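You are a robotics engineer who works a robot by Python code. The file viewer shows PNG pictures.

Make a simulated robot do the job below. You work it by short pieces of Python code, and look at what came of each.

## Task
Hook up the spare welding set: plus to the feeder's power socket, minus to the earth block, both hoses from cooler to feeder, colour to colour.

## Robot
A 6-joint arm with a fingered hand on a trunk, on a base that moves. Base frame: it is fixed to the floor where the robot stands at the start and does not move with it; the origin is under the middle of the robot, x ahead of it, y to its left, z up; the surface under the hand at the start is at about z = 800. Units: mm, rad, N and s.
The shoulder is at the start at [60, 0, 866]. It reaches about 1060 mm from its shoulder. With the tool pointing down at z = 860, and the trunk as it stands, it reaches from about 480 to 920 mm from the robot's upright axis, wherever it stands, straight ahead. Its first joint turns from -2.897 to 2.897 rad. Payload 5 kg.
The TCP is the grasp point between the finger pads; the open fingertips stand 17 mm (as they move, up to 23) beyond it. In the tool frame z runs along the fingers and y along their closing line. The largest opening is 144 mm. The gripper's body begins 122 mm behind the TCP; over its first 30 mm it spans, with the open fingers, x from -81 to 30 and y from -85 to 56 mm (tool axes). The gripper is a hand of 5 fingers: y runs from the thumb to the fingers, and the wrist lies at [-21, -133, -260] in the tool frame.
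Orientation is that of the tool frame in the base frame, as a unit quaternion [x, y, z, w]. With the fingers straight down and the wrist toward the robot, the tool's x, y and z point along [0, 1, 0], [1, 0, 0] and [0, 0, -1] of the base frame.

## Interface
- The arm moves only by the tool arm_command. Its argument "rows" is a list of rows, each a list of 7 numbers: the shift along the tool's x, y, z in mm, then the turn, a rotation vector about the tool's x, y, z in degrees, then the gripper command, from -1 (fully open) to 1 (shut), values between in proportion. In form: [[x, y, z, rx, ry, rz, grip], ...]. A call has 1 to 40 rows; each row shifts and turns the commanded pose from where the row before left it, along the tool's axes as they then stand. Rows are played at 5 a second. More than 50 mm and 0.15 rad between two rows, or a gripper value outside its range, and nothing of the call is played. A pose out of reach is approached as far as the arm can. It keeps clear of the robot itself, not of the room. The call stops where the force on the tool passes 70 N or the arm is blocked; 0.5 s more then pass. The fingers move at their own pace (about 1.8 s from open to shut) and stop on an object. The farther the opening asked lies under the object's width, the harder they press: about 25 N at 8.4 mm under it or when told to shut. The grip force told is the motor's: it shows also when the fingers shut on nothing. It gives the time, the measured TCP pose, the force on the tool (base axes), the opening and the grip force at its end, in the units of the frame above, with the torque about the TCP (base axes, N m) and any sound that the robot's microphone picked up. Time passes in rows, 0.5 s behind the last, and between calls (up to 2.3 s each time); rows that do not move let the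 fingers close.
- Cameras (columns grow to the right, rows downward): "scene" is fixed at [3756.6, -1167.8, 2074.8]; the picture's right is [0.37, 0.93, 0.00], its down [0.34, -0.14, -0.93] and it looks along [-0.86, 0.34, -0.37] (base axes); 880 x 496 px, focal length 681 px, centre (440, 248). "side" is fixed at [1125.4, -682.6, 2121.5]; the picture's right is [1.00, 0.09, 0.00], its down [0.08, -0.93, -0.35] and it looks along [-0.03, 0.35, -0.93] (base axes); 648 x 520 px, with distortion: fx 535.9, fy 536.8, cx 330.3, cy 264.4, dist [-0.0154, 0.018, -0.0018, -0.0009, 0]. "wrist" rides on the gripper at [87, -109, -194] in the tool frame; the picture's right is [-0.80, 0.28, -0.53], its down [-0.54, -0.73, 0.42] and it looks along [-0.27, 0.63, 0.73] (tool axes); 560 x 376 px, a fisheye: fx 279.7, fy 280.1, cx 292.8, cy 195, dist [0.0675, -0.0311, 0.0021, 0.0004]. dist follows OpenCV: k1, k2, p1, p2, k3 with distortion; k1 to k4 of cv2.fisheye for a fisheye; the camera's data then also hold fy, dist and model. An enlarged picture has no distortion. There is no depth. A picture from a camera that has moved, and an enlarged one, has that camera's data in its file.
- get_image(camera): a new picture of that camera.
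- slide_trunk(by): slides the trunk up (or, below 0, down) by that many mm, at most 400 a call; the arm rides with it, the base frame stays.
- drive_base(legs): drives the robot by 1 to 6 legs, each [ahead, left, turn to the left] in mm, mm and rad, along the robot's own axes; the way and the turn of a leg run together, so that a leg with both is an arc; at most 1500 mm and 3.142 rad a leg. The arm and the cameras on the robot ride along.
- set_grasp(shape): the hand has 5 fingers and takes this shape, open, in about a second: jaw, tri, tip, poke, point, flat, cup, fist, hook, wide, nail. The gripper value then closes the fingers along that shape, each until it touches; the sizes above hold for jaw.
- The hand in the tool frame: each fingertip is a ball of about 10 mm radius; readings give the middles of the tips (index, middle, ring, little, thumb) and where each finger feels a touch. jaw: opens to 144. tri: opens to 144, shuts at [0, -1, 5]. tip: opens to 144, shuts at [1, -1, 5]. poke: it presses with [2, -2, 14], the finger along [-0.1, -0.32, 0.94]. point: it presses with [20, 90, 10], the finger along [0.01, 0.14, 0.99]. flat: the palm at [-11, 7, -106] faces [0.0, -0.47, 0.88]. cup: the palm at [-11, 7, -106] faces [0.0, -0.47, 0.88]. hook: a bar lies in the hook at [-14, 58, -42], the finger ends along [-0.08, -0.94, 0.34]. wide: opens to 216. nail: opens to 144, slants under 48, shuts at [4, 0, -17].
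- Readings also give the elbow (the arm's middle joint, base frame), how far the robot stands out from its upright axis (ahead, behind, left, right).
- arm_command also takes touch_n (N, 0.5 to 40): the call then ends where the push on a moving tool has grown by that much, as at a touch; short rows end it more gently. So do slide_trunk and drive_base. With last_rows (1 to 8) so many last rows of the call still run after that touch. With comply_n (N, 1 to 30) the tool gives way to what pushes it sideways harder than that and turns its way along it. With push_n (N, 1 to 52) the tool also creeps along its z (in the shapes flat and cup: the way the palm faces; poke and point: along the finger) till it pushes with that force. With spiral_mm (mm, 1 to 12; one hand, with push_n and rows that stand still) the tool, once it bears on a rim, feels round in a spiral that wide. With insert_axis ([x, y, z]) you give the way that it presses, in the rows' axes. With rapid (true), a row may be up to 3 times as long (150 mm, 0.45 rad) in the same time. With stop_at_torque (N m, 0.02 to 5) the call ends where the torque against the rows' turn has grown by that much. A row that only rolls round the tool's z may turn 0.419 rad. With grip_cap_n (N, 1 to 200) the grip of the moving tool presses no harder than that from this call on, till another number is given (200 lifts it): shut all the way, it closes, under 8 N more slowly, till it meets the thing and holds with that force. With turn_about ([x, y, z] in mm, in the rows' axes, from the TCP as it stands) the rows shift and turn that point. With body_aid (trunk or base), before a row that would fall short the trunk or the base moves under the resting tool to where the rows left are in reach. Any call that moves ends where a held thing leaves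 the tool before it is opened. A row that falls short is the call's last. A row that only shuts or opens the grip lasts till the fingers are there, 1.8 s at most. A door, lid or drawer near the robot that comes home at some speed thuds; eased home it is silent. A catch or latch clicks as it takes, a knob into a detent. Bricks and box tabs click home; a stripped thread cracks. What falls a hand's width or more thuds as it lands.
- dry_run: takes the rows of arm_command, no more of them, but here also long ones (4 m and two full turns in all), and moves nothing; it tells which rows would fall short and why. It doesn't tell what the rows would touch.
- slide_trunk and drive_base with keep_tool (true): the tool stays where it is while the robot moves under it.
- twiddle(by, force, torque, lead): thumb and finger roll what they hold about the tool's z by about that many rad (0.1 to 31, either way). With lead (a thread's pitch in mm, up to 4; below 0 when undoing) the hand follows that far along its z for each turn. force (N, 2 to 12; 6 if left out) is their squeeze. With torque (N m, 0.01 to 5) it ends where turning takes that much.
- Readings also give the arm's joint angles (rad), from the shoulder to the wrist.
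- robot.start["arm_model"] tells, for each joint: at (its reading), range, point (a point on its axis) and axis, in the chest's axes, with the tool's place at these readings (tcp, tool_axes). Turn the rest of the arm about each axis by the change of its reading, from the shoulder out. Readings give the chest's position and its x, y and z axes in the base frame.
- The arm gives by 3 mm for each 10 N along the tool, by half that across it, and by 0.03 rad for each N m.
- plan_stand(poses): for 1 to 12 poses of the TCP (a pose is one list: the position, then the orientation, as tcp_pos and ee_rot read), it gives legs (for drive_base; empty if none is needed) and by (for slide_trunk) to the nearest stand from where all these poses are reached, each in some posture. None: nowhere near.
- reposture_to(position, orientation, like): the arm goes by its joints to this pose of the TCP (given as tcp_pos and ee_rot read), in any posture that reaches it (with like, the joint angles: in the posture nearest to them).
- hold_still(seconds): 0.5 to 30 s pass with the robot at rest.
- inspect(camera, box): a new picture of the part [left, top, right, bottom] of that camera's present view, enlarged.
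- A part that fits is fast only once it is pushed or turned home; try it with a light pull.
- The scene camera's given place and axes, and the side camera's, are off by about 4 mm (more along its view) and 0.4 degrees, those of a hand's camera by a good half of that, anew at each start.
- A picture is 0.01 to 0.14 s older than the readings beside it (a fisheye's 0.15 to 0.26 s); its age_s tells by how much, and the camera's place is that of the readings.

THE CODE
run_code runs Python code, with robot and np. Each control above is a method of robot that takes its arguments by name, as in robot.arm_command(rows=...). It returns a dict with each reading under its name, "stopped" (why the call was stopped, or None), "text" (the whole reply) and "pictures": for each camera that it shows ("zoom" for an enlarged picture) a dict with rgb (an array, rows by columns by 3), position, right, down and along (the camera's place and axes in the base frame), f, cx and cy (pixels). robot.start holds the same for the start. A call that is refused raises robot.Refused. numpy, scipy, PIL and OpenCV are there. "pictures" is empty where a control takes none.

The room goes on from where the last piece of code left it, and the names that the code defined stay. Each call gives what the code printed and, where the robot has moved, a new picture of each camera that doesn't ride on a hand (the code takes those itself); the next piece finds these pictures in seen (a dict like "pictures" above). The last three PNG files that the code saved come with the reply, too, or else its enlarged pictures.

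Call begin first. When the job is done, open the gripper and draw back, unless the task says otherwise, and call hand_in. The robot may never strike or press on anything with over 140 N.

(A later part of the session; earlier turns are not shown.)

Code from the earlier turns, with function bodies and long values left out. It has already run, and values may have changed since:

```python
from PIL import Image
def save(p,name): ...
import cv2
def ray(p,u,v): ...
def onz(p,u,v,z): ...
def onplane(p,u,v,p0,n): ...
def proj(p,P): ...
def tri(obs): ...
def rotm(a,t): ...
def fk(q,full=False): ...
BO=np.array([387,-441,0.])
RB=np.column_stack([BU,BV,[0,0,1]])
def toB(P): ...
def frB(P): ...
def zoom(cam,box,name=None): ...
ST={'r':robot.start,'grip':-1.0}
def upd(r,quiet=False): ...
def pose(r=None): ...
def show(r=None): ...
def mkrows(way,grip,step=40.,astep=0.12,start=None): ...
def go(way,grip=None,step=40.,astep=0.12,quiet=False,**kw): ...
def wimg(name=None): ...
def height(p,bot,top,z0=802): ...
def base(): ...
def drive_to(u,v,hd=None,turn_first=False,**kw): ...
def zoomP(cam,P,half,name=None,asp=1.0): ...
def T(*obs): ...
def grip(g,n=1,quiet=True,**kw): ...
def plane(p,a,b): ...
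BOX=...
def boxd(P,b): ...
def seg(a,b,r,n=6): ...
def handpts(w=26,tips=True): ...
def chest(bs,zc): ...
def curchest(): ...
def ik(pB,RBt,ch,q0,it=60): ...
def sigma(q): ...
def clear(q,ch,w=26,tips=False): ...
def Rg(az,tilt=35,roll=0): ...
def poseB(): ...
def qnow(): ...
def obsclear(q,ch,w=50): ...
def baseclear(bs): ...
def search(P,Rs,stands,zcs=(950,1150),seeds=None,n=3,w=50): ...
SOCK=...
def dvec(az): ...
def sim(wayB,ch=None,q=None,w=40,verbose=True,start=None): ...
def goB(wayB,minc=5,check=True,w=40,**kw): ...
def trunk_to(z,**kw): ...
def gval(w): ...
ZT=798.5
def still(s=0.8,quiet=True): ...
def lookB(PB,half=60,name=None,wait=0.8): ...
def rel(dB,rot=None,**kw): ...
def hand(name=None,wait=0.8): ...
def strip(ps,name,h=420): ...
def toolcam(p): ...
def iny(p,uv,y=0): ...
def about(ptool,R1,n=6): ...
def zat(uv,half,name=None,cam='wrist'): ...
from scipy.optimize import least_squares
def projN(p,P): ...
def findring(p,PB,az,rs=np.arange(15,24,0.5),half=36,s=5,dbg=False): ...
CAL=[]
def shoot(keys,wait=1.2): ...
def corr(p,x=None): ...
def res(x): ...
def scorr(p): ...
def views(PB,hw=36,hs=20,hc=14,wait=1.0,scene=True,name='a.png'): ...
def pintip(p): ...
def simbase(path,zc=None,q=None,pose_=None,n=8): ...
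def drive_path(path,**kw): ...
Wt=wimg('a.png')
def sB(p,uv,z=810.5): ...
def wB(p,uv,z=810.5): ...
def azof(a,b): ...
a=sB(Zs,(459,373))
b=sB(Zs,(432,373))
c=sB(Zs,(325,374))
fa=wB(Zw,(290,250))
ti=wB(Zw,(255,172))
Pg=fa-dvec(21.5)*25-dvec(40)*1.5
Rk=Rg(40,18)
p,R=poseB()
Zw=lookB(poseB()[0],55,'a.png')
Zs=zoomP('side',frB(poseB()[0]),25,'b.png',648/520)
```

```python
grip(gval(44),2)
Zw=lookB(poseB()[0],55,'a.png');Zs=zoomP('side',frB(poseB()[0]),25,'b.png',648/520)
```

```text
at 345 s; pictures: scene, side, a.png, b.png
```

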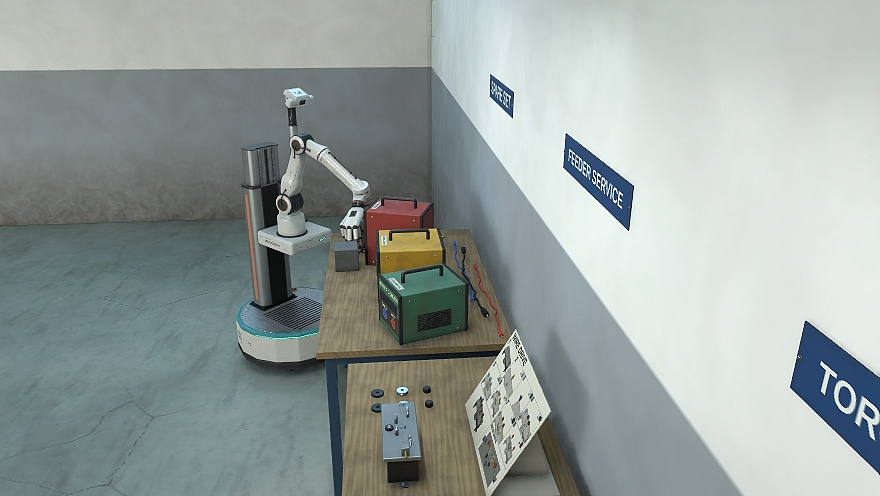

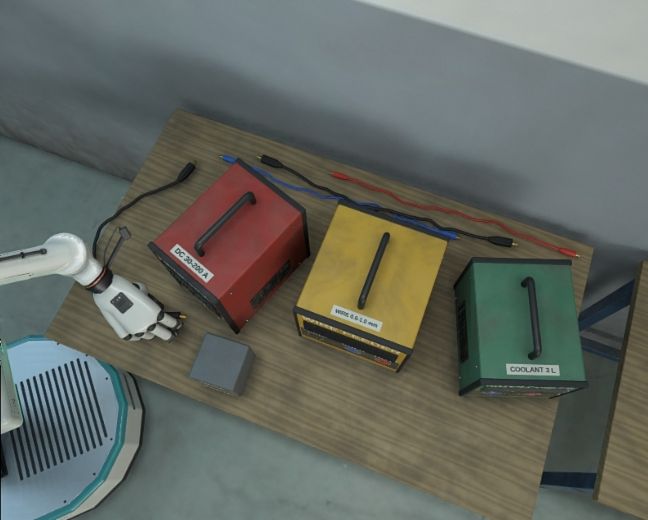

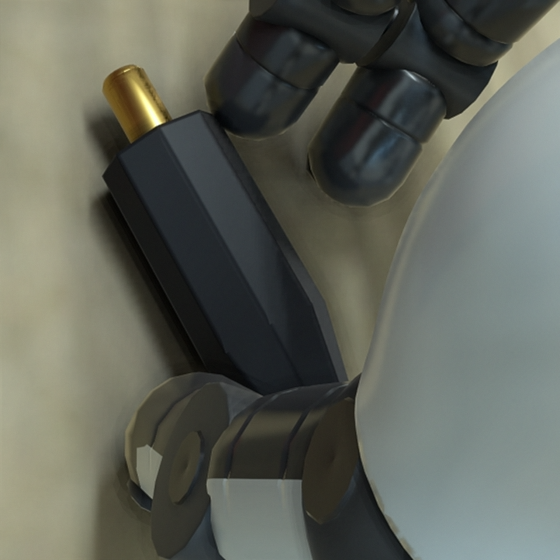

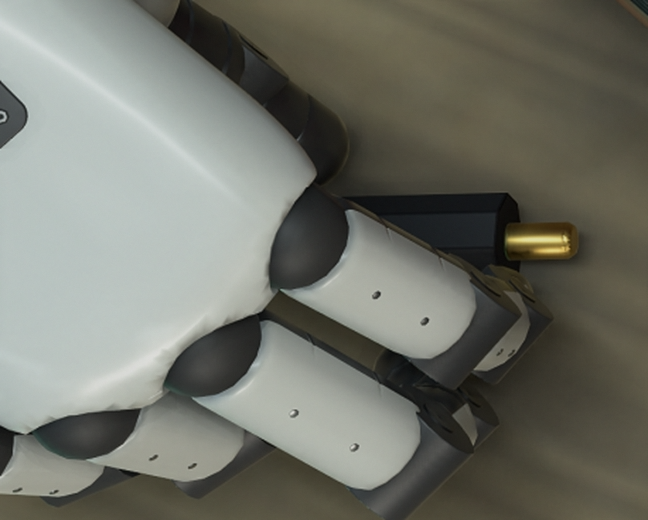

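```python
fa=wB(Zw,(158,148));ti=wB(Zw,(121,74));print(fa,ti,azof(ti,fa),sB(Zs,(507,240)),sB(Zs,(577,242)))
Pg=fa-dvec(22)*26.5
Rk=Rg(34,13,-4)
goB([([Pg[0],Pg[1],823],Rk)],step=3,astep=0.06,w=44,minc=-5)
goB([([Pg[0],Pg[1],815],Rk)],step=1.2,touch_n=2,check=False)
rel([0,0,0.5],quiet=True)
grip(gval(26),2,quiet=False)
grip(1,4,quiet=False);print(ST['r']['fingertips'])
Zw=lookB(poseB()[0],55,'a.png');Zs=zoomP('side',frB(poseB()[0]),25,'b.png',648/520)
```

```text
[285.087 160.884 810.5  ] [300.729 166.424 810.5  ] 19.49976523002354 [285.802 162.269 810.5  ] [301.941 167.936 810.5  ]
sim: err 0.000 smin 0.36 jump 0.09 [(17, 'red'), (71, 'red')] [-0.24  0.41  0.    1.7  -1.22  1.53  1.95]
t 347.5 stop None | B [259.7 152.7 821.6] F_B [-0.3 -0.4  0.1] M_B [-0.05  0.01 -0.04] w 43.9 gf 0.1 q [-0.24  0.41  0.    1.71 -1.22  1.53  1.95]
    joints allow a turn about the tool's z of: [1.92, -1.571]
t 348.9 stop stopped in row 4: the force on the tool changed by as much as was asked; the commanded pose now lies on the row's line, as far along as the tool got | B [260.2 152.2 820.2] F_B [ 0.7 -0.3  0.7] M_B [0.02 0.01 0.  ] w 43.9 gf 0.0 q [-0.24  0.41  0.    1.71 -1.22  1.52  1.95]
    joints allow a turn about the tool's z of: [1.92, -1.745] / stopped in row 4: the force on the tool changed by as much as was asked; the commanded pose now lies on the row's line, as far along as the tool got
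t 350.7 stop None | B [260.3 152.1 820.7] F_B [ 0.1 -0.4  1.1] M_B [-0.07 -0.01  0.02] w 24.6 gf 4.2 q [-0.24  0.41  0.    1.71 -1.22  1.53  1.95]
    mean force: [0.23, -0.21, 0.44] / touch: [[12.6, 14.3, 9.1], [-10.6, 10.6, 3.7], -, -, [-2.1, -9.9, 3.7]] / joints allow a turn about the tool's z of: [1.92, -1.745]
t 351.9 stop None | B [260.5 151.6 821.6] F_B [-0.  -0.9  1.3] M_B [-0.   -0.03 -0.04] w 20.9 gf 25.0 q [-0.24  0.41  0.    1.71 -1.22  1.53  1.95]
    mean force: [-0.34, -0.5, 1.45] / touch: [[13.3, 15.3, 9.8], [-11.5, 10.4, 4.2], -, -, [-0.1, -9.6, 5.5]] / joints allow a turn about the tool's z of: [1.92, -1.745]
[[12.7, 20.2, 5.7], [-13.0, 18.0, 4.1], [-34.6, -6.2, -92.2], [-52.1, -8.1, -100.4], [1.1, -18.3, 2.2]]
at 353 s; pictures: scene, side, a.png, b.png
```

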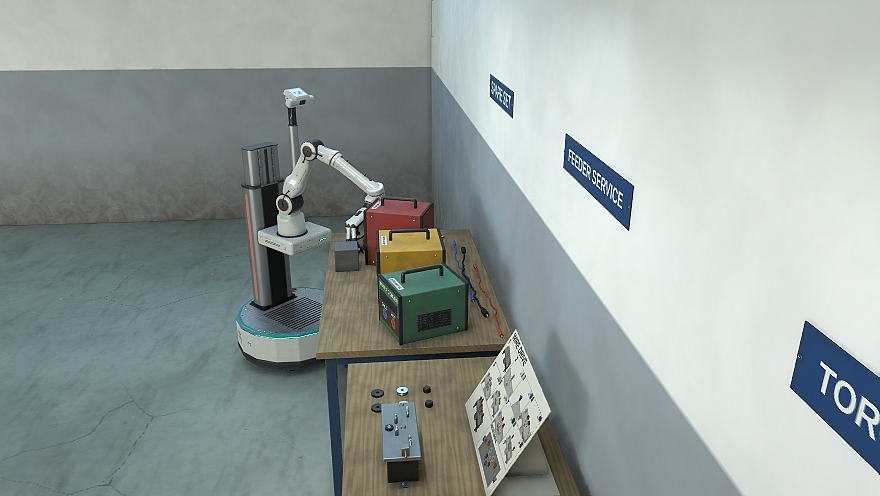

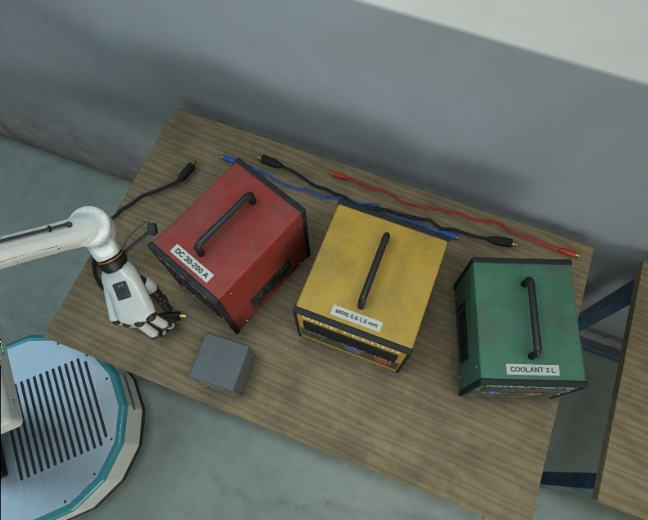

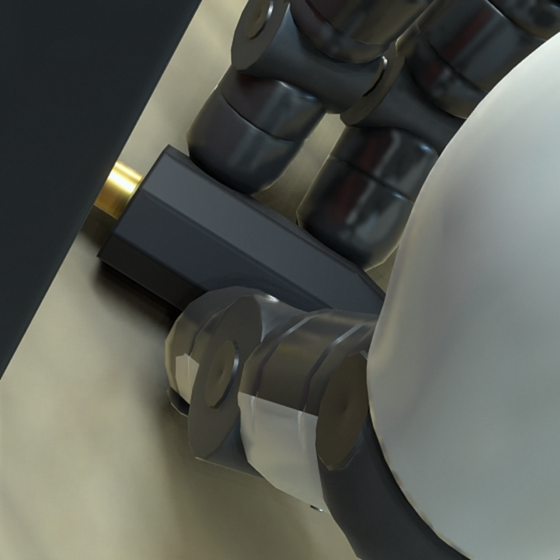

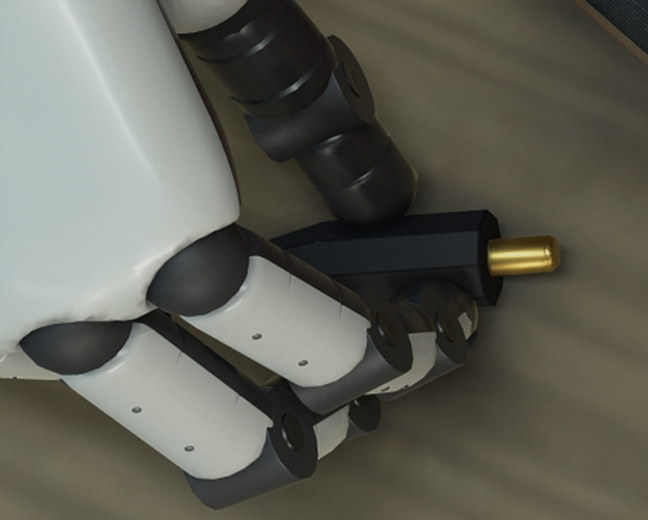

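```python
H0=hand()
p,R=poseB()
goB([([p[0]-5,p[1]-10,850],Rg(50,13,-4)),([268,150,866],Rg(83,13,-4))],step=10,astep=0.06,w=24,minc=-5)
H1=hand();show();print(ST['r']['fingertips'])
still(3);H2=hand(wait=0)
Zs=zoomP('side',frB(poseB()[0]+[8,25,0]),25,'b.png',648/520)
Zc=zoomP('scene',frB(poseB()[0]),14,'c.png',1.2)
strip([H0,H1,H2],'a.png')
```

```text
sim: err 0.000 smin 0.26 jump 0.10 [(27, 'red'), (82, 'red')] [-0.08  0.06  0.    2.05 -1.06  0.71  1.5 ]
t 357.0 stop None | B [267.2 149.8 864.8] F_B [ 0.4  0.7 -1. ] M_B [ 0.05  0.01 -0.06] w 19.8 gf 24.5 q [-0.08  0.05  0.    2.06 -1.08  0.72  1.52]
    touch: [[11.7, 13.9, 10.1], [-11.4, 10.0, 4.3], -, -, [0.8, -9.7, 4.8]] / joints allow a turn about the tool's z of: [3.142, -0.524]
t 357.8 stop None | B [267.3 149.6 864.8] F_B [0.8 0.2 0.1] M_B [ 0.03 -0.02 -0.1 ] w 19.7 gf 25.3 q [-0.08  0.05  0.    2.06 -1.08  0.71  1.52]
    mean force: [0.04, 0.17, -0.87] / touch: [[11.9, 13.8, 9.7], [-10.8, 9.7, 5.0], -, -, [0.4, -11.3, 4.9]]
[[12.3, 20.0, 6.7], [-13.1, 17.5, 4.2], [-34.6, -6.2, -92.2], [-52.9, -6.3, -102.0], [1.7, -17.8, 3.1]]
at 361 s; pictures: scene, side, b.png, c.png, a.png
```

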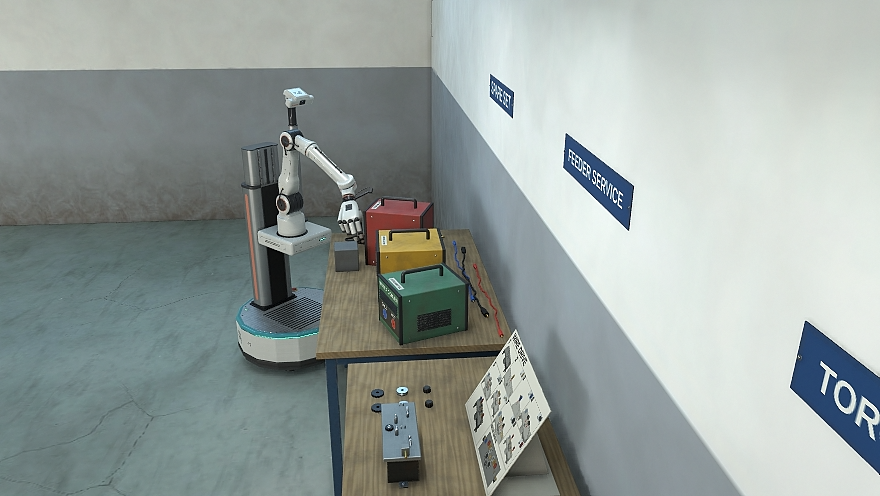

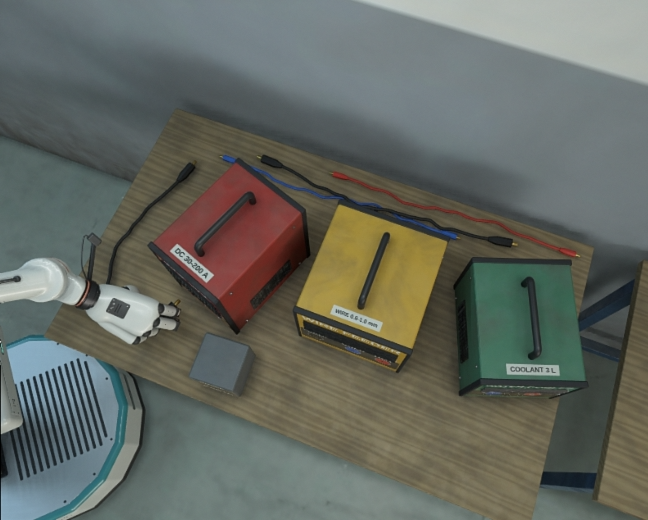

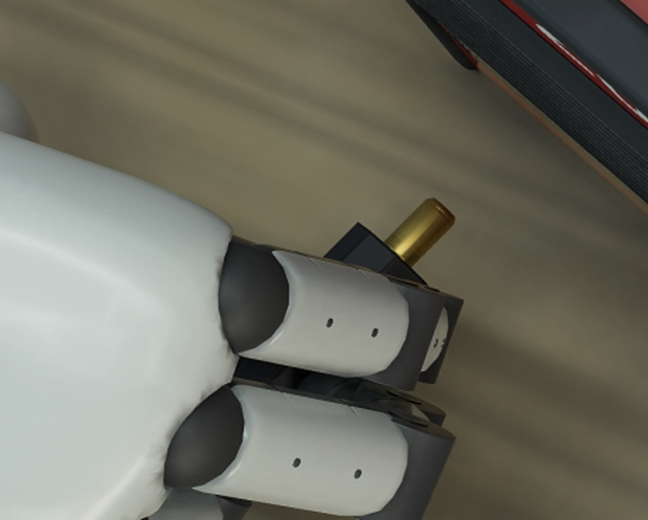

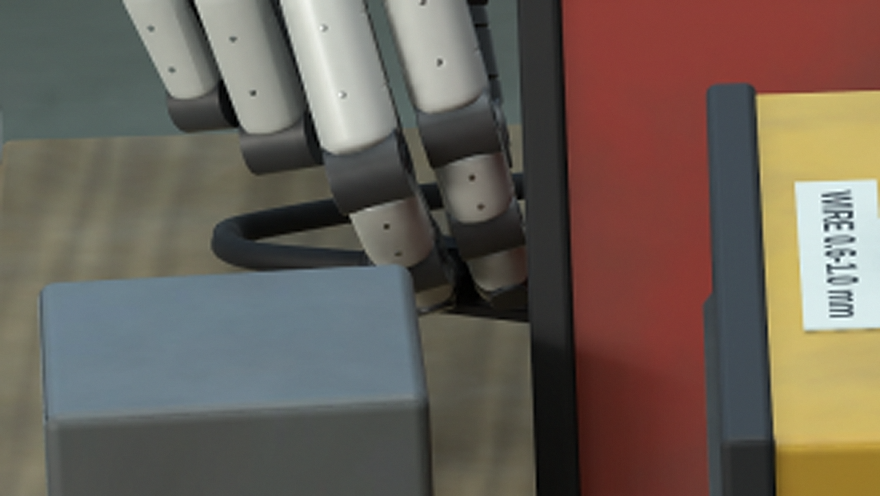

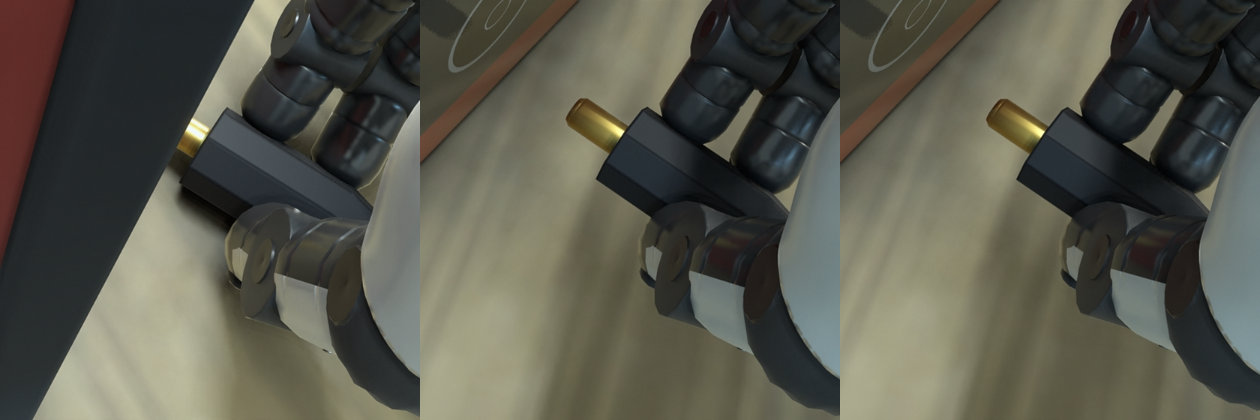

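```python
def inhand(Himg,posepic,tip,face,z=810.5):
    p=dict(posepic);p.update(f=Himg['f'],cx=Himg['cx'],cy=Himg['cy'])
    pb,Rb=posepic['pose'];a=wB(p,tip,z);b=wB(p,face,z);d=(a-b)/np.linalg.norm(a-b)
    print('world az',round(azof(a,b),1),'pin',np.linalg.norm(a-b).round(1),'tip',(Rb.T@(a-pb)).round(1),'dir',(Rb.T@d).round(3))
    return Rb.T@(a-pb),Rb.T@d
TIP,DIR=inhand(H2,H0,(208,144),(272.5,192.5))
save(H2,'c.png')
SOCK.update(plus=([298,232,857.8],72.7),minus=([387,204,857.8],72.7))
SO={}
def shoot2(keys,wait=1.2,dbg=None):
    still(wait);pb=poseB();W=wimg()
    for k in keys:
        u,v=proj(W,frB(SOCK[k][0]))
        if not(30<u<530 and 25<v<350): continue
        h=float(np.clip(280*40/np.linalg.norm(W['position']-frB(SOCK[k][0])),30,70));h=min(h,v,u,376-v)
        p=corr(zoom('wrist',[u-h,v-h,u+h,v+h]));p['pose']=pb
        uv,C,r,sc,im=findring(p,*SOCK[k],dbg=True)
        if sc>35: SO.setdefault(k,[]).append((p,*uv))
        if dbg is not None: dbg.append(im)
        print('  ',k,C.round(1),round(r,2),round(sc))
dbg=[]
for P,R in [([262,135,875],Rg(80,40)),([275,120,885],Rg(110,40)),([265,130,890],Rg(75,40,30))]:
    goB([(P,R)],step=15,astep=0.07,w=24,quiet=True);shoot2(['plus','minus'],dbg=dbg)
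Image.fromarray(np.hstack(dbg)).save('a.png')
for k in ('plus','minus'): print(k,T(*SO[k]),[toB(onz(p,u,v,857.8)).round(1) for p,u,v in SO[k]])
```

```text
world az 20.1 pin 16.4 tip [37.8  6.6 20.5] dir [0.943 0.241 0.23 ]
   plus [308.6 228.7 845.4] 20.69 54
   minus [402.7 199.1 842.3] 21.05 45
   plus [305.  229.8 846.5] 20.37 56
   minus [397.  200.9 844.2] 20.71 43
Traceback (most recent call last):
  File "code56", line 24, in <module>
    goB([(P,R)],step=15,astep=0.07,w=24,quiet=True);shoot2(['plus','minus'],dbg=dbg)
    ~~~^^^^^^^^^^^^^^^^^^^^^^^^^^^^^^^^^^^^^^^^^^^^
  File "code16", line 17, in goB
    assert s['e']<0.01 and s['c']>=minc and s['jump']<0.7,('unsafe',s)
           ^^^^^^^^^^^^^^^^^^^^^^^^^^^^^^^^^^^^^^^^^^^^^^
AssertionError: ('unsafe', {'e': 1.0926517760276147, 's': np.float64(0.18956263267492987), 'jump': np.float64(0.19017306976977322), 'c': 51, 'q': array([ 0.35 ,  0.046,  0.   ,  2.019, -2.486, -0.686,  3.002])})
at 367 s; pictures: scene, side, c.png
```

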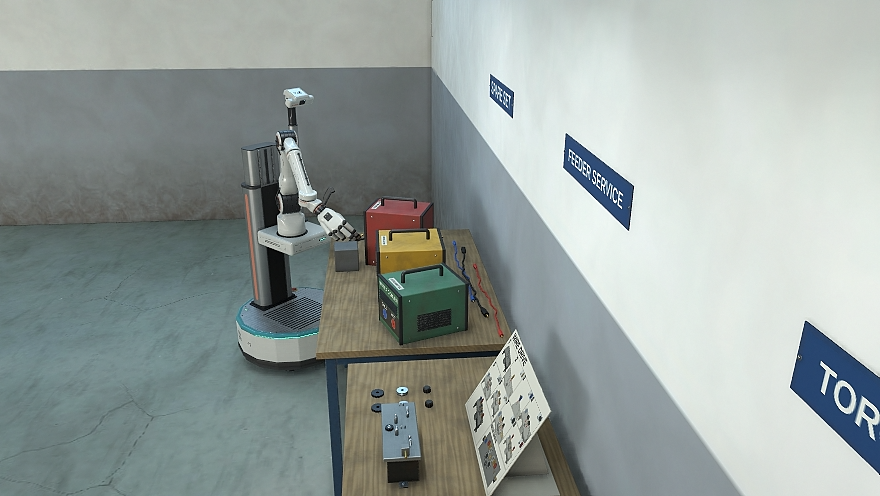

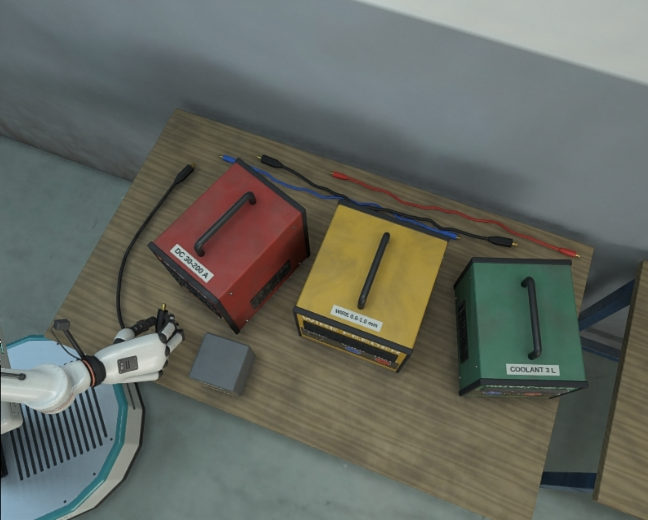

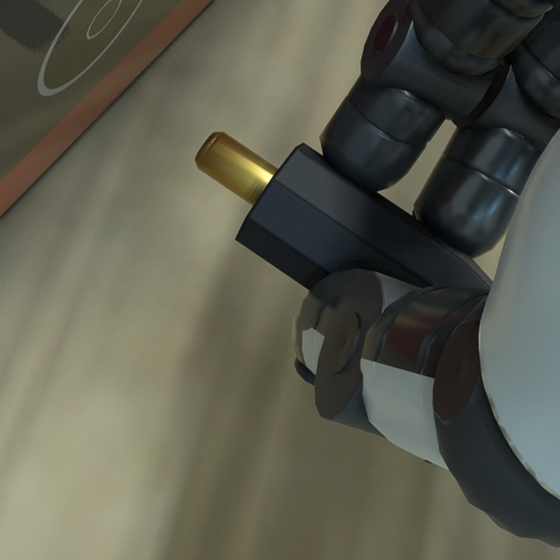

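```python
show()
for k in ('plus','minus'):
    E=[toB(onz(p,u,v,857.8)) for p,u,v in SO[k]];print(k,T(*SO[k]),np.round(E,1))
    SOCK[k]=(list(np.mean(E,0)),72.7)
def refit(k):
    out=[]
    for p,u,v in SO[k]:
        uv,C,r,sc=findring(p,*SOCK[k]);out.append((p,*uv));print('  ',k,C.round(1),round(r,2),round(sc))
    SO[k]=out
refit('plus');refit('minus')
goB([([262,135,875],Rg(80,40))],step=15,astep=0.07,w=24)
goB([([262,130,885],Rg(75,40,30))],step=15,astep=0.07,w=24);shoot2(['plus','minus'])
for k in ('plus','minus'): print(k,T(*SO[k]),[toB(onz(p,u,v,857.8)).round(1) for p,u,v in SO[k]])
```

```text
t 367.1 stop None | B [274.  119.9 883.7] F_B [-0.2  0.2  0.7] M_B [ 0.01  0.03 -0.1 ] w 19.4 gf 24.9 q [ 0.44  0.04  0.    2.17 -1.65 -0.65  2.49]
    mean force: [0.09, 0.3, -0.29] / touch: [[11.5, 14.3, 10.1], [-10.9, 10.0, 5.3], -, -, [-0.2, -11.4, 5.1]]
plus (array([301.1, 222.8, 855.2]), [0.4, 0.4]) [[299.7 221.7 857.8]
 [299.6 220.2 857.8]]
minus (array([388.1, 193.3, 855.1]), [0.4, 0.4]) [[385.6 192.4 857.8]
 [385.4 191.  857.8]]
   plus [299.  221.2 858.8] 19.51 54
   plus [299.9 220.9 857. ] 19.48 56
   minus [384.6 192.  858.7] 19.66 53
   minus [386.  191.5 857. ] 19.61 42
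sim: err 0.002 smin 0.01 jump 0.80 [(63, 'earth'), (169, 'bench')] [ 0.11 -0.11  0.    2.36 -1.71  0.13  2.68]
Traceback (most recent call last):
  File "code57", line 12, in <module>
    goB([([262,135,875],Rg(80,40))],step=15,astep=0.07,w=24)
    ~~~^^^^^^^^^^^^^^^^^^^^^^^^^^^^^^^^^^^^^^^^^^^^^^^^^^^^^
  File "code16", line 17, in goB
    assert s['e']<0.01 and s['c']>=minc and s['jump']<0.7,('unsafe',s)
           ^^^^^^^^^^^^^^^^^^^^^^^^^^^^^^^^^^^^^^^^^^^^^^
AssertionError: ('unsafe', {'e': 0.0024958970733178166, 's': np.float64(0.006617375157674389), 'jump': np.float64(0.7986993213118632), 'c': 63, 'q': array([ 0.114, -0.11 ,  0.   ,  2.355, -1.712,  0.127,  2.683])})
at 367 s; pictures: none, as the robot has not moved
```

```python
def goB(wayB,minc=5,check=True,w=40,mins=0.08,**kw):
    if check:
        s=sim(wayB,w=w,verbose=not kw.get('quiet'))
        assert s['e']<0.01 and s['c']>=minc and s['jump']<0.7 and s['s']>mins,('unsafe',s)
    return go([(frB(p),RB@R) for p,R in wayB],**kw)
def jpath(q1,n=12,w=24):
    q0=qnow();ch=curchest();c,Rc=ch;pb,Rb=poseB();p0,R0=fk(q0);dp=pb-(Rc@p0+c);way=[];cm=999
    for i in range(1,n+1):
        q=q0+(q1-q0)*i/n;p,R=fk(q);way.append((Rc@p+c+dp*(1-i/n),Rc@R));cl=clear(q,ch,w);cm=min(cm,cl[0][0],cl[1][0])
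    print('jpath clear',cm,[w_[0].round(0).tolist() for w_ in way[::max(1,n//4)]]);return way,cm
q1,e=ik([262,135,880],Rg(76,36),curchest(),[0,0,0,2.2,-1.3,0.7,2.2]);print(q1,e)
way,cm=jpath(q1,14);assert cm>20
goB(way,check=False);still(quiet=False)
```

```text
[ 0.047 -0.111  0.     2.307 -1.255  0.303  2.179] 6.507209041451283e-05
jpath clear 52 [[279.0, 127.0, 887.0], [288.0, 143.0, 894.0], [290.0, 150.0, 897.0], [284.0, 148.0, 893.0], [269.0, 139.0, 884.0]]
t 368.8 stop stopped in row 7: the held thing left the tool; the commanded pose is now the measured one | B [291.2 145.6 897.4] F_B [ 0.2  0.8 -0.4] M_B [0.01 0.03 0.03] w 3.4 gf 0.1 q [ 0.3  -0.01  0.    2.22 -1.51 -0.32  2.38]
    joints allow a turn about the tool's z of: [0.0, -4.887] / stopped in row 7: the held thing left the tool; the commanded pose is now the measured one
t 369.9 stop None | B [291.3 145.3 897.5] F_B [-0.2 -0.4 -0.1] M_B [-0.05  0.01 -0.04] w 0.1 gf 24.8 q [ 0.3  -0.01  0.    2.22 -1.51 -0.32  2.38]
    mean force: [0.07, -0.38, 0.04]
at 370 s; pictures: scene, side
```

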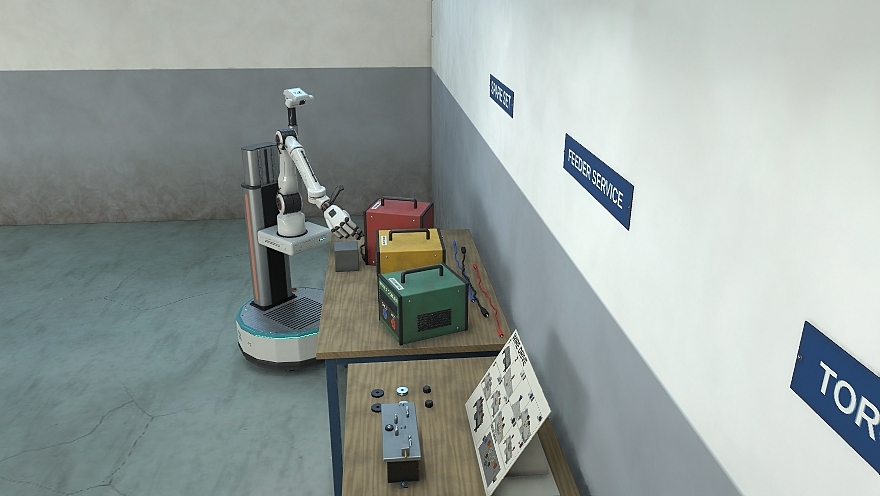

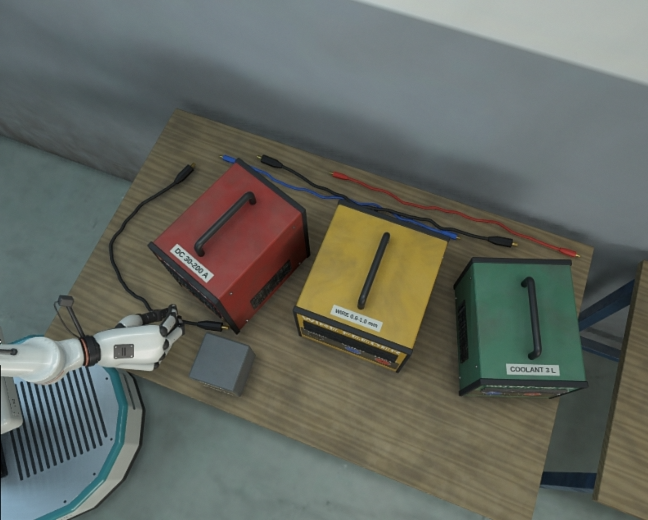

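```python
MISHAPS=['black plug slipped from tri grasp, fell ~85 mm to the bench']
Zs=zoom('side',[140,280,280,392],'b.png')
rel([-60,0,120],quiet=True)
q1,e=ik([150,200,1050],Rg(78,25),curchest(),[0,0,0,2.2,-1.3,0.7,2.2]);print(q1,e)
way,cm=jpath(q1,16);assert cm>20
goB(way,check=False);still(quiet=False)
upd(robot.set_grasp(shape='tip'),True);ST['grip']=-1;grip(gval(56),2)
Zs2_=zoom('side',[160,145,220,193],'a.png')
```

```text
[-0.334 -0.212  0.     1.897 -0.963  1.156  1.395] 2.3898546133695227e-05
jpath clear 38 [[268.0, 161.0, 990.0], [300.0, 195.0, 1071.0], [295.0, 198.0, 1101.0], [238.0, 197.0, 1080.0]]
t 375.5 stop None | B [ 149.1  200.8 1050.4] F_B [-0.1 -0.7 -0.2] M_B [-0.02  0.03  0.03] w 0.1 gf 25.1 q [-0.34 -0.22  0.    1.9  -0.97  1.15  1.4 ]
    joints allow a turn about the tool's z of: [2.967, -0.698]
t 376.3 stop None | B [ 149.   199.5 1048.7] F_B [ 0.2  0.1 -1. ] M_B [-0.02 -0.02 -0.01] w 0.1 gf 24.7 q [-0.34 -0.22  0.    1.91 -0.97  1.15  1.41]
    mean force: [-0.08, -0.49, -0.1]
at 380 s; pictures: scene, side, b.png, a.png
```

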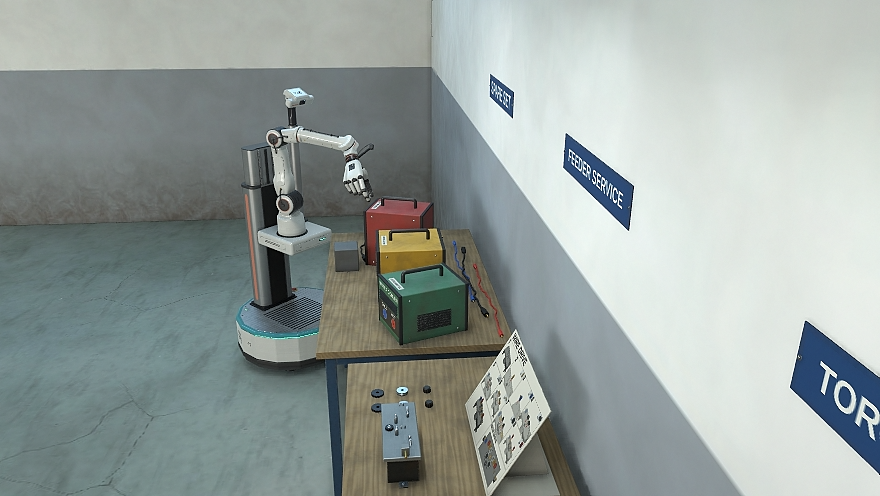

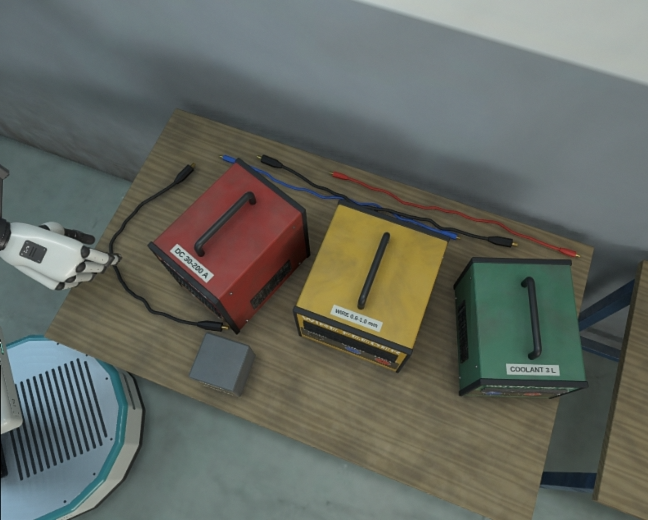

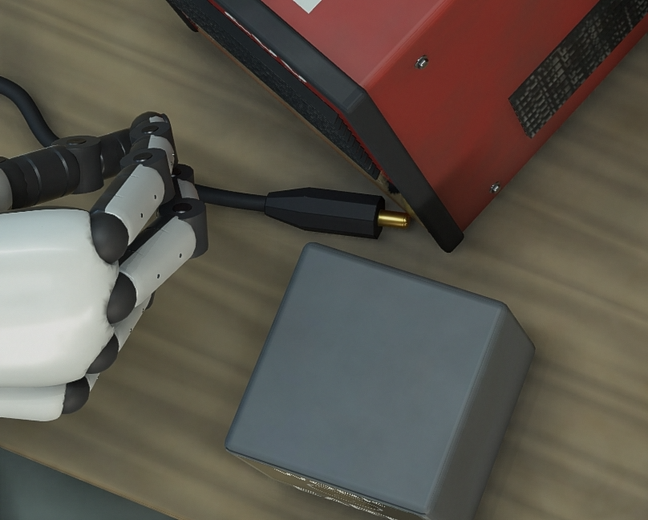

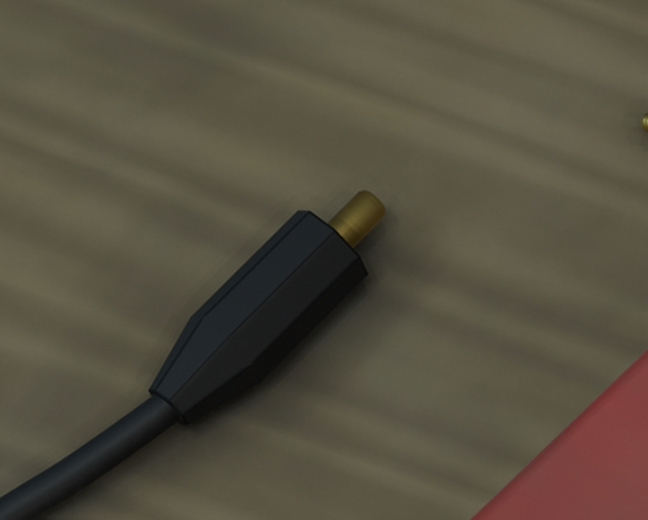

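```python
def drive_ride(path):
    for u,v,h in path:
        r=drive_to(u,v,h)
        if r['stopped']: print('STOPPED');return r
goB([([50,50,1200],Rg(78,25))],w=56,quiet=True)
drive_ride([[-100,-560,90],[330,-620,90]])
show()
```

```text
t 385.2 stop None | B [-153.4  -92.  1160.9] F_B [ 0.2  0.1 -0.3] M_B [ 0.   -0.01 -0.05] w 55.9 gf 0.0 q [-0.4  -0.52  0.    1.87 -1.05  1.55  1.1 ]
   base [-101.2 -560.8   89.8]
t 387.9 stop None | B [ 276.3 -149.5 1160.5] F_B [-0.2  0.4  0.8] M_B [ 0.03 -0.02 -0.02] w 55.9 gf 0.1 q [-0.4  -0.52  0.    1.87 -1.04  1.55  1.1 ]
   base [ 331.5 -620.9   90. ]
t 387.9 stop None | B [ 276.3 -149.5 1160.5] F_B [-0.2  0.4  0.8] M_B [ 0.03 -0.02 -0.02] w 55.9 gf 0.1 q [-0.4  -0.52  0.    1.87 -1.04  1.55  1.1 ]
at 388 s; pictures: scene, side
```

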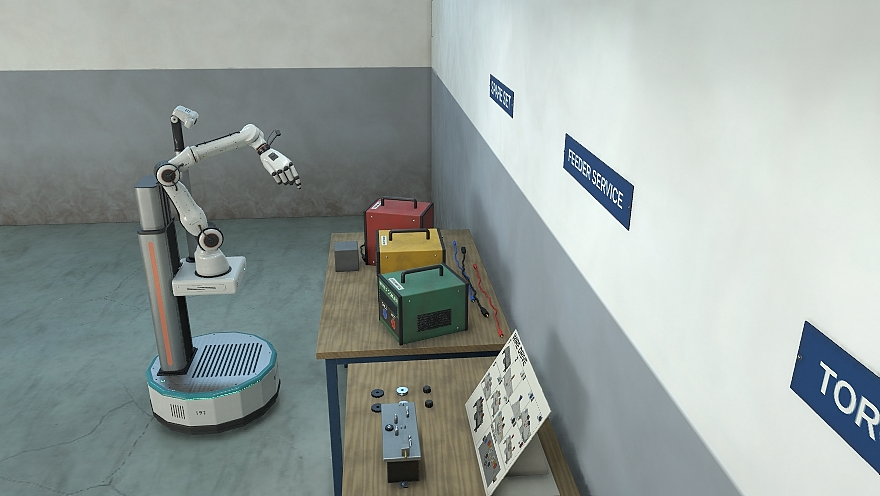

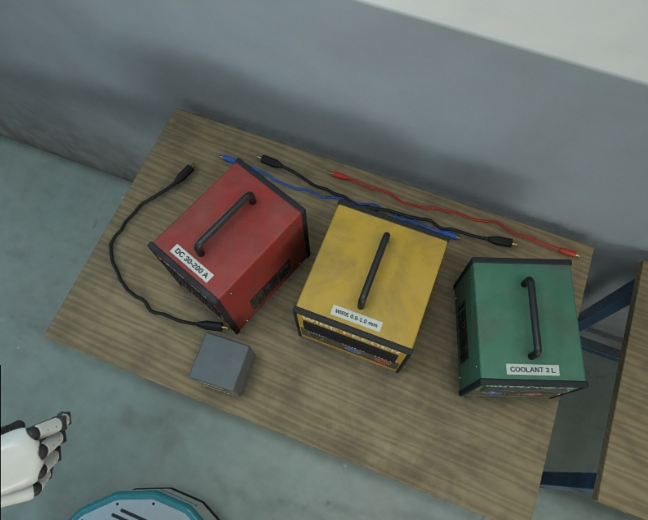

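```python
SOCK['earth']=([450,33,857.8],91.5)
goB([([300,-40,1000],Rg(90,40))],w=56,quiet=True)
trunk_to(820,keep_tool=True)
dbg=[]
for P,R,ks in [([300,110,880],Rg(80,45),['plus','minus']),([290,100,880],Rg(75,45,30),['plus','minus']),([330,60,900],Rg(130,40),['plus','minus']),([330,-30,900],Rg(100,50),['plus','minus','earth']),
               ([440,-70,880],Rg(90,45),['earth']),([460,-70,880],Rg(130,40),['earth']),([440,-70,880],Rg(90,45,35),['earth'])]:
    try:
        goB([(P,R)],step=30,astep=0.1,w=56,quiet=True,minc=15);print(P);shoot2(ks,dbg=dbg)
    except AssertionError as e: print('skip',P,e)
Image.fromarray(np.vstack([np.hstack([cv2.resize(d,(200,200)) for d in (dbg+[dbg[0]*0]*12)[i:i+6]]) for i in (0,6)])).save('a.png')
for k in ('plus','minus','earth'): print(k,T(*SO[k]))
```

```text
t 391.8 stop None | B [299.8 -37.9 998.2] F_B [-0.4 -0.3 -0.4] M_B [-0.    0.01 -0.01] w 55.9 gf 0.1 q [-0.45 -0.22  0.    1.85 -1.37  1.58  1.95]
   chest 820.1
[300, 110, 880]
   plus [300.2 220.8 859.8] 19.45 56
   minus [385.8 191.6 859.9] 19.56 55
[290, 100, 880]
   plus [298.8 221.2 857.5] 19.44 56
   minus [385.  191.9 857.4] 19.56 56
skip [330, 60, 900] ('unsafe', {'e': 9.909149580729198e-05, 's': np.float64(0.14241720064190674), 'jump': np.float64(0.22763902281910742), 'c': 6, 'q': array([ 0.038, -0.135,  0.   ,  2.021, -0.397,  0.417,  1.197])})
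[330, -30, 900]
   plus [299.  221.2 858.1] 19.36 56
   minus [384.9 191.9 858.1] 19.43 57
   earth [461.3  33.3 853.8] 19.21 51
[440, -70, 880]
   earth [457.6  33.2 857.2] 19.15 55
[460, -70, 880]
   earth [458.   33.2 857.2] 19.21 55
[440, -70, 880]
   earth [457.   33.2 856.8] 19.19 55
plus (array([299.2, 220.5, 858.9]), [0.7, 0.9, 1.4, 0.6, 0.4])
minus (array([384.9, 191.4, 858.7]), [0.7, 0.9, 1.5, 0.5, 0.4])
earth (array([455.1,  29.1, 861.4]), [1.2, 0.6, 0.7, 0.3])
at 409 s; pictures: scene, side, a.png
```

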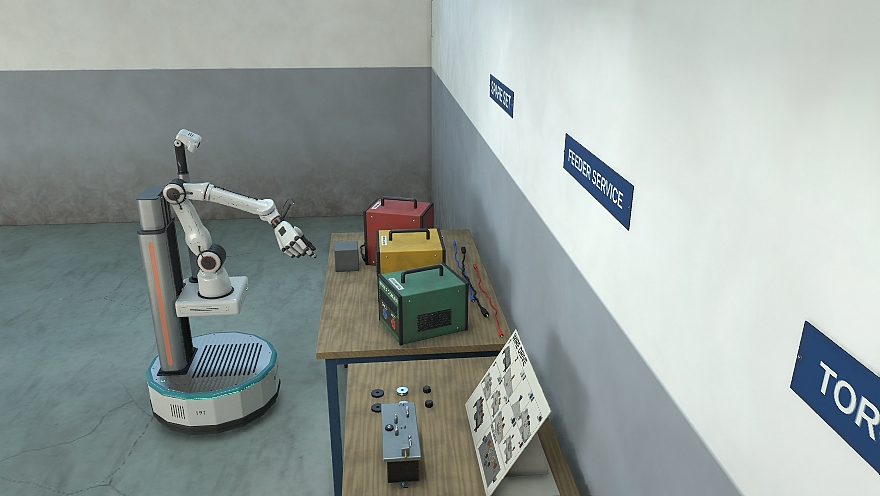

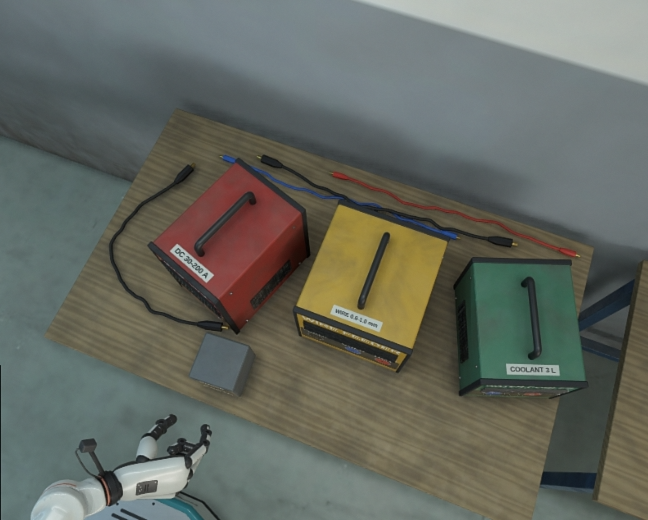

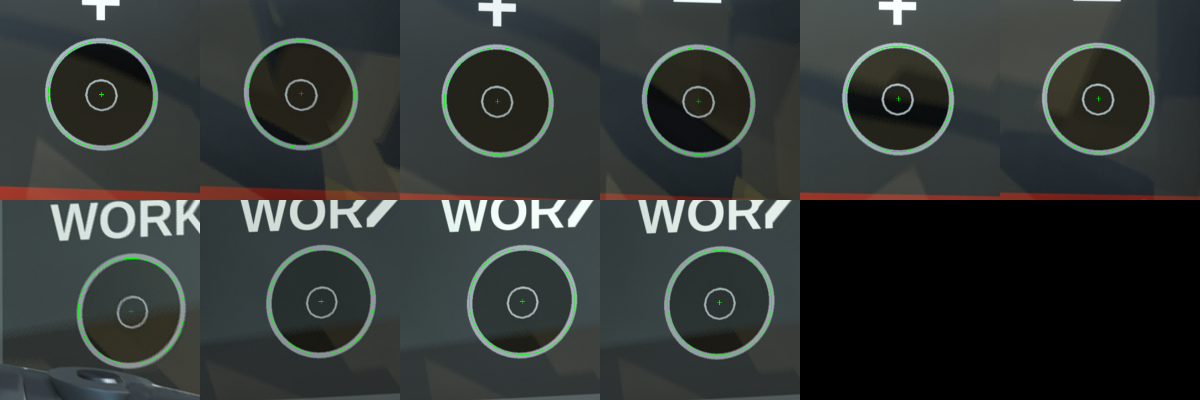

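```python
def ringpts(p,PB,az,s=5,half=30):
    uv,C,r,sc=findring(p,PB,az);t=dvec(az-90);pts=[]
    m=cv2.GaussianBlur(p['rgb'].min(2).astype(np.float32),(0,0),1.0)
    rr=np.arange(r-3,r+3,0.1)
    for a in np.radians(np.arange(0,360,5)):
        P=C+rr[:,None]*(np.cos(a)*t+np.sin(a)*np.array([0,0,1.]));u=projN(p,P@RB.T+BO).astype(np.float32)
        if u.min()<2 or u.max()>p['rgb'].shape[0]-2: continue
        v=cv2.remap(m,u[None,:,0]-.5,u[None,:,1]-.5,cv2.INTER_LINEAR)[0];b=max(v[0],v[-1]);w=np.clip(v-(b+v.max())/2,0,None)
        if v.max()-b>30: pts.append((u*w[:,None]).sum(0)/w.sum())
    return np.array(pts)
def fitaz(ks,zfix=858.3):
    D=[(k,p,ringpts(p,*SOCK[k])) for k in ks for p,u,v in SO[k]]
    def f(x):
        n=dvec(x[0]);t=dvec(x[0]-90);out=[]
        for i,(k,p,pts) in enumerate(D):
            o=toB(p['position']);d=(((pts[:,0]-p['cx'])/p['f'])[:,None]*p['right']+((pts[:,1]-p['cy'])/p['f'])[:,None]*p['down']+p['along'])@RB
            P0=np.array(SOCK[k][0]);X=o+d*(((P0-o)@n)/(d@n))[:,None]-P0
            out+=list(np.hypot(X@t-x[1+3*i],X[:,2]-x[2+3*i])-x[3+3*i])
        return np.array(out)
    s=least_squares(f,np.r_[SOCK[ks[0]][1],np.tile([0,0,19.],len(D))],loss='soft_l1',f_scale=0.1)
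    print(ks,'az',s.x[0].round(2),'rms',np.sqrt(np.mean(s.fun**2)).round(3),s.x[1:].reshape(-1,3).round(2).tolist());return s.x[0]
SOCK.update(plus=([299.4,220.8,858.5],71.3),minus=([385.1,191.6,858.5],71.3),earth=([457,32,858.3],93))
for k,p,uv,r in CAL: SO.setdefault(k,[]).append((corr(p),*uv))
azR=fitaz(['plus','minus']);azE=fitaz(['earth']);azY=fitaz(['power','fcold','fhot'])
```

```text
['plus', 'minus'] az 71.11 rms 0.03 [[-0.68, 0.54, 19.27], [0.38, -1.21, 19.36], [0.62, 1.58, 19.3], [-0.67, -0.73, 19.42], [-0.51, -0.25, 19.35], [-0.92, 0.49, 19.27], [0.68, -1.18, 19.37], [0.44, 1.67, 19.28], [-0.27, -0.73, 19.42], [-0.34, -0.23, 19.35]]
['earth'] az 93.58 rms 0.029 [[2.92, -2.97, 19.56], [-0.17, 0.42, 19.26], [0.34, 0.29, 19.29], [-0.6, -0.06, 19.25]]
['power', 'fcold', 'fhot'] az 90.29 rms 0.028 [[-0.18, -0.04, 19.24], [1.37, -1.01, 19.36], [-0.45, 0.06, 19.32], [-0.37, 0.2, 19.31], [0.07, -0.66, 19.4], [-0.3, 1.39, 19.13], [-0.11, -0.33, 19.3], [1.61, -0.98, 19.34], [-0.29, 0.2, 19.3], [-0.24, 0.15, 19.31], [0.47, -0.43, 19.36], [-1.14, 1.27, 19.13], [-0.0, -0.5, 19.3], [1.83, -1.08, 19.35], [-0.24, 0.04, 19.28], [-0.1, 0.06, 19.3], [0.59, -0.36, 19.31], [-1.91, 1.2, 19.09]]
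at 409 s; pictures: none, as the robot has not moved
```

```python
for k,a in dict(plus=71.1,minus=71.1,earth=93.6,power=90.3,fcold=90.3,fhot=90.3).items(): SOCK[k]=(SOCK[k][0],a)
BOX.update(red=((384.3,329.2),-18.9,104,136,ZT,1076),redH=((384.3,329.2),-18.9,10,85,1070,1125),earth=((453.7,85),3.6,55,54,ZT,897),yel=((715,358),0.3,131,136,ZT,1066),yelH=((715,358),0.3,10,85,1060,1115),
  grn=((1056,396),19.5,113,137,ZT,1015),grnH=((1056,396),19.5,10,85,1010,1065))
a=sB(Zs2_,(373,198));b=sB(Zs2_,(337,241));c=sB(Zs2_,(166,408));print(a,b,c,azof(b,c))
goB([([330,-60,1000],Rg(90,35))],w=56,quiet=True)
trunk_to(1120)
drive_ride([[-200,-480,50],[-365,-60,50]])
Pg=b-dvec(azof(b,c))*27
goB([([Pg[0]-30,Pg[1]-60,1100],Rg(azof(b,c),25))],w=56)
sim([([Pg[0],Pg[1],818],Rg(azof(b,c),25))])
```

```text
[124.663 575.827 810.5  ] [121.625 560.84  810.5  ] [102.505 500.606 810.5  ] 72.38990846360129
t 414.3 stop None | B [ 329.6  -61.  1299. ] F_B [-0.1 -0.1  0.3] M_B [ 0.01  0.03 -0.02] w 56.0 gf 0.1 q [-0.39 -0.26  0.    1.85 -1.33  1.62  1.79]
   chest 1117.9
t 419.3 stop None | B [ 161.3  -48.6 1300. ] F_B [0.7 0.7 0.5] M_B [-0.    0.01  0.01] w 56.0 gf 0.0 q [-0.39 -0.26  0.    1.85 -1.33  1.62  1.78]
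   base [-197.2 -480.7   49.9]
t 422.3 stop None | B [  -3.5  369.7 1299. ] F_B [-0.4 -0.5 -0.6] M_B [-0.01  0.01 -0.01] w 56.0 gf 0.0 q [-0.39 -0.26  0.    1.85 -1.33  1.62  1.78]
   base [-364.4  -59.5   49.7]
sim: err 0.000 smin 0.30 jump 0.10 [(171, 'red'), (325, 'red')] [-0.16  0.12  0.    1.88 -1.07  0.88  1.78]
t 424.9 stop None | B [  83.2  475.4 1101.2] F_B [0.5 0.5 0.2] M_B [ 0.01 -0.02  0.01] w 56.0 gf 0.1 q [-0.16  0.12  0.    1.88 -1.06  0.88  1.77]
    joints allow a turn about the tool's z of: [2.793, -5.061]
sim: err 0.000 smin 0.20 jump 0.09 [(29, 'bench'), (146, 'bench')] [-0.17  0.73  0.    1.78 -1.64  0.63  2.64]
at 425 s; pictures: scene, side
```

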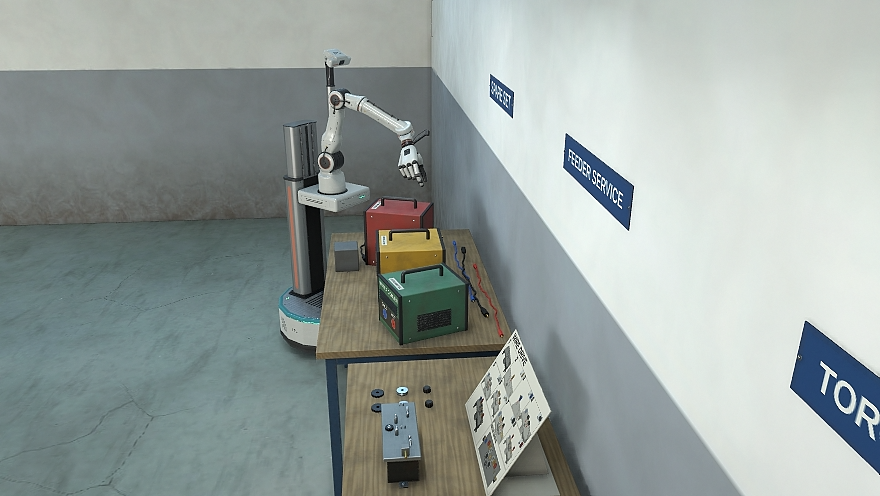

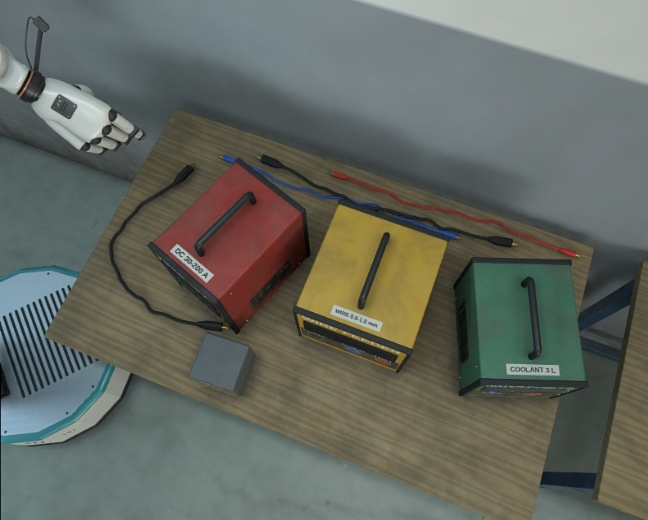

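```python
def sB(p,uv,z=810.5):
    x=toB(onz(p,*uv,z));return x+[-6.8,-6.3-4.1*(x[1]-187)/394,0]
b=sB(Zs2_,(337,241));az=72.4
Pg=b-dvec(az)*26;Rk=Rg(az,25)
goB([([Pg[0],Pg[1],880],Rk),([Pg[0],Pg[1],828],Rk)],w=56,step=25)
goB([([Pg[0],Pg[1],814],Rk)],step=1.5,touch_n=2,check=False)
Zw=lookB(Pg,55,'a.png');show()
```

```text
sim: err 0.000 smin 0.20 jump 0.09 [(39, 'bench'), (156, 'bench')] [-0.17  0.71  0.    1.8  -1.62  0.63  2.62]
t 428.0 stop None | B [114.4 531.8 827.7] F_B [-0.5  0.4  0.3] M_B [-0.02 -0.02  0.  ] w 56.0 gf 0.1 q [-0.17  0.71  0.    1.8  -1.63  0.62  2.62]
    joints allow a turn about the tool's z of: [2.793, -0.349]
t 430.4 stop stopped in row 10: the force on the tool changed by as much as was asked; the commanded pose now lies on the row's line, as far along as the tool got | B [112.  533.3 819.2] F_B [0.1 0.2 1.9] M_B [-0.    0.08  0.02] w 54.5 gf 0.0 q [-0.17  0.72  0.    1.8  -1.65  0.62  2.65]
    touch: [-, -, -, -, [-8.3, -41.8, 16.9]] / joints allow a turn about the tool's z of: [2.793, -0.349] / stopped in row 10: the force on the tool changed by as much as was asked; the commanded pose now lies on the row's line, as far along as the tool got
t 431.2 stop None | B [112.  533.3 819.1] F_B [ 0.9 -0.2  2.2] M_B [0.07 0.06 0.01] w 55.1 gf 0.0 q [-0.17  0.72  0.    1.8  -1.65  0.62  2.65]
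    mean force: [0.82, -0.61, 2.47] / touch: [-, -, -, -, [-8.2, -42.0, 17.9]]
at 431 s; pictures: scene, side, a.png
```

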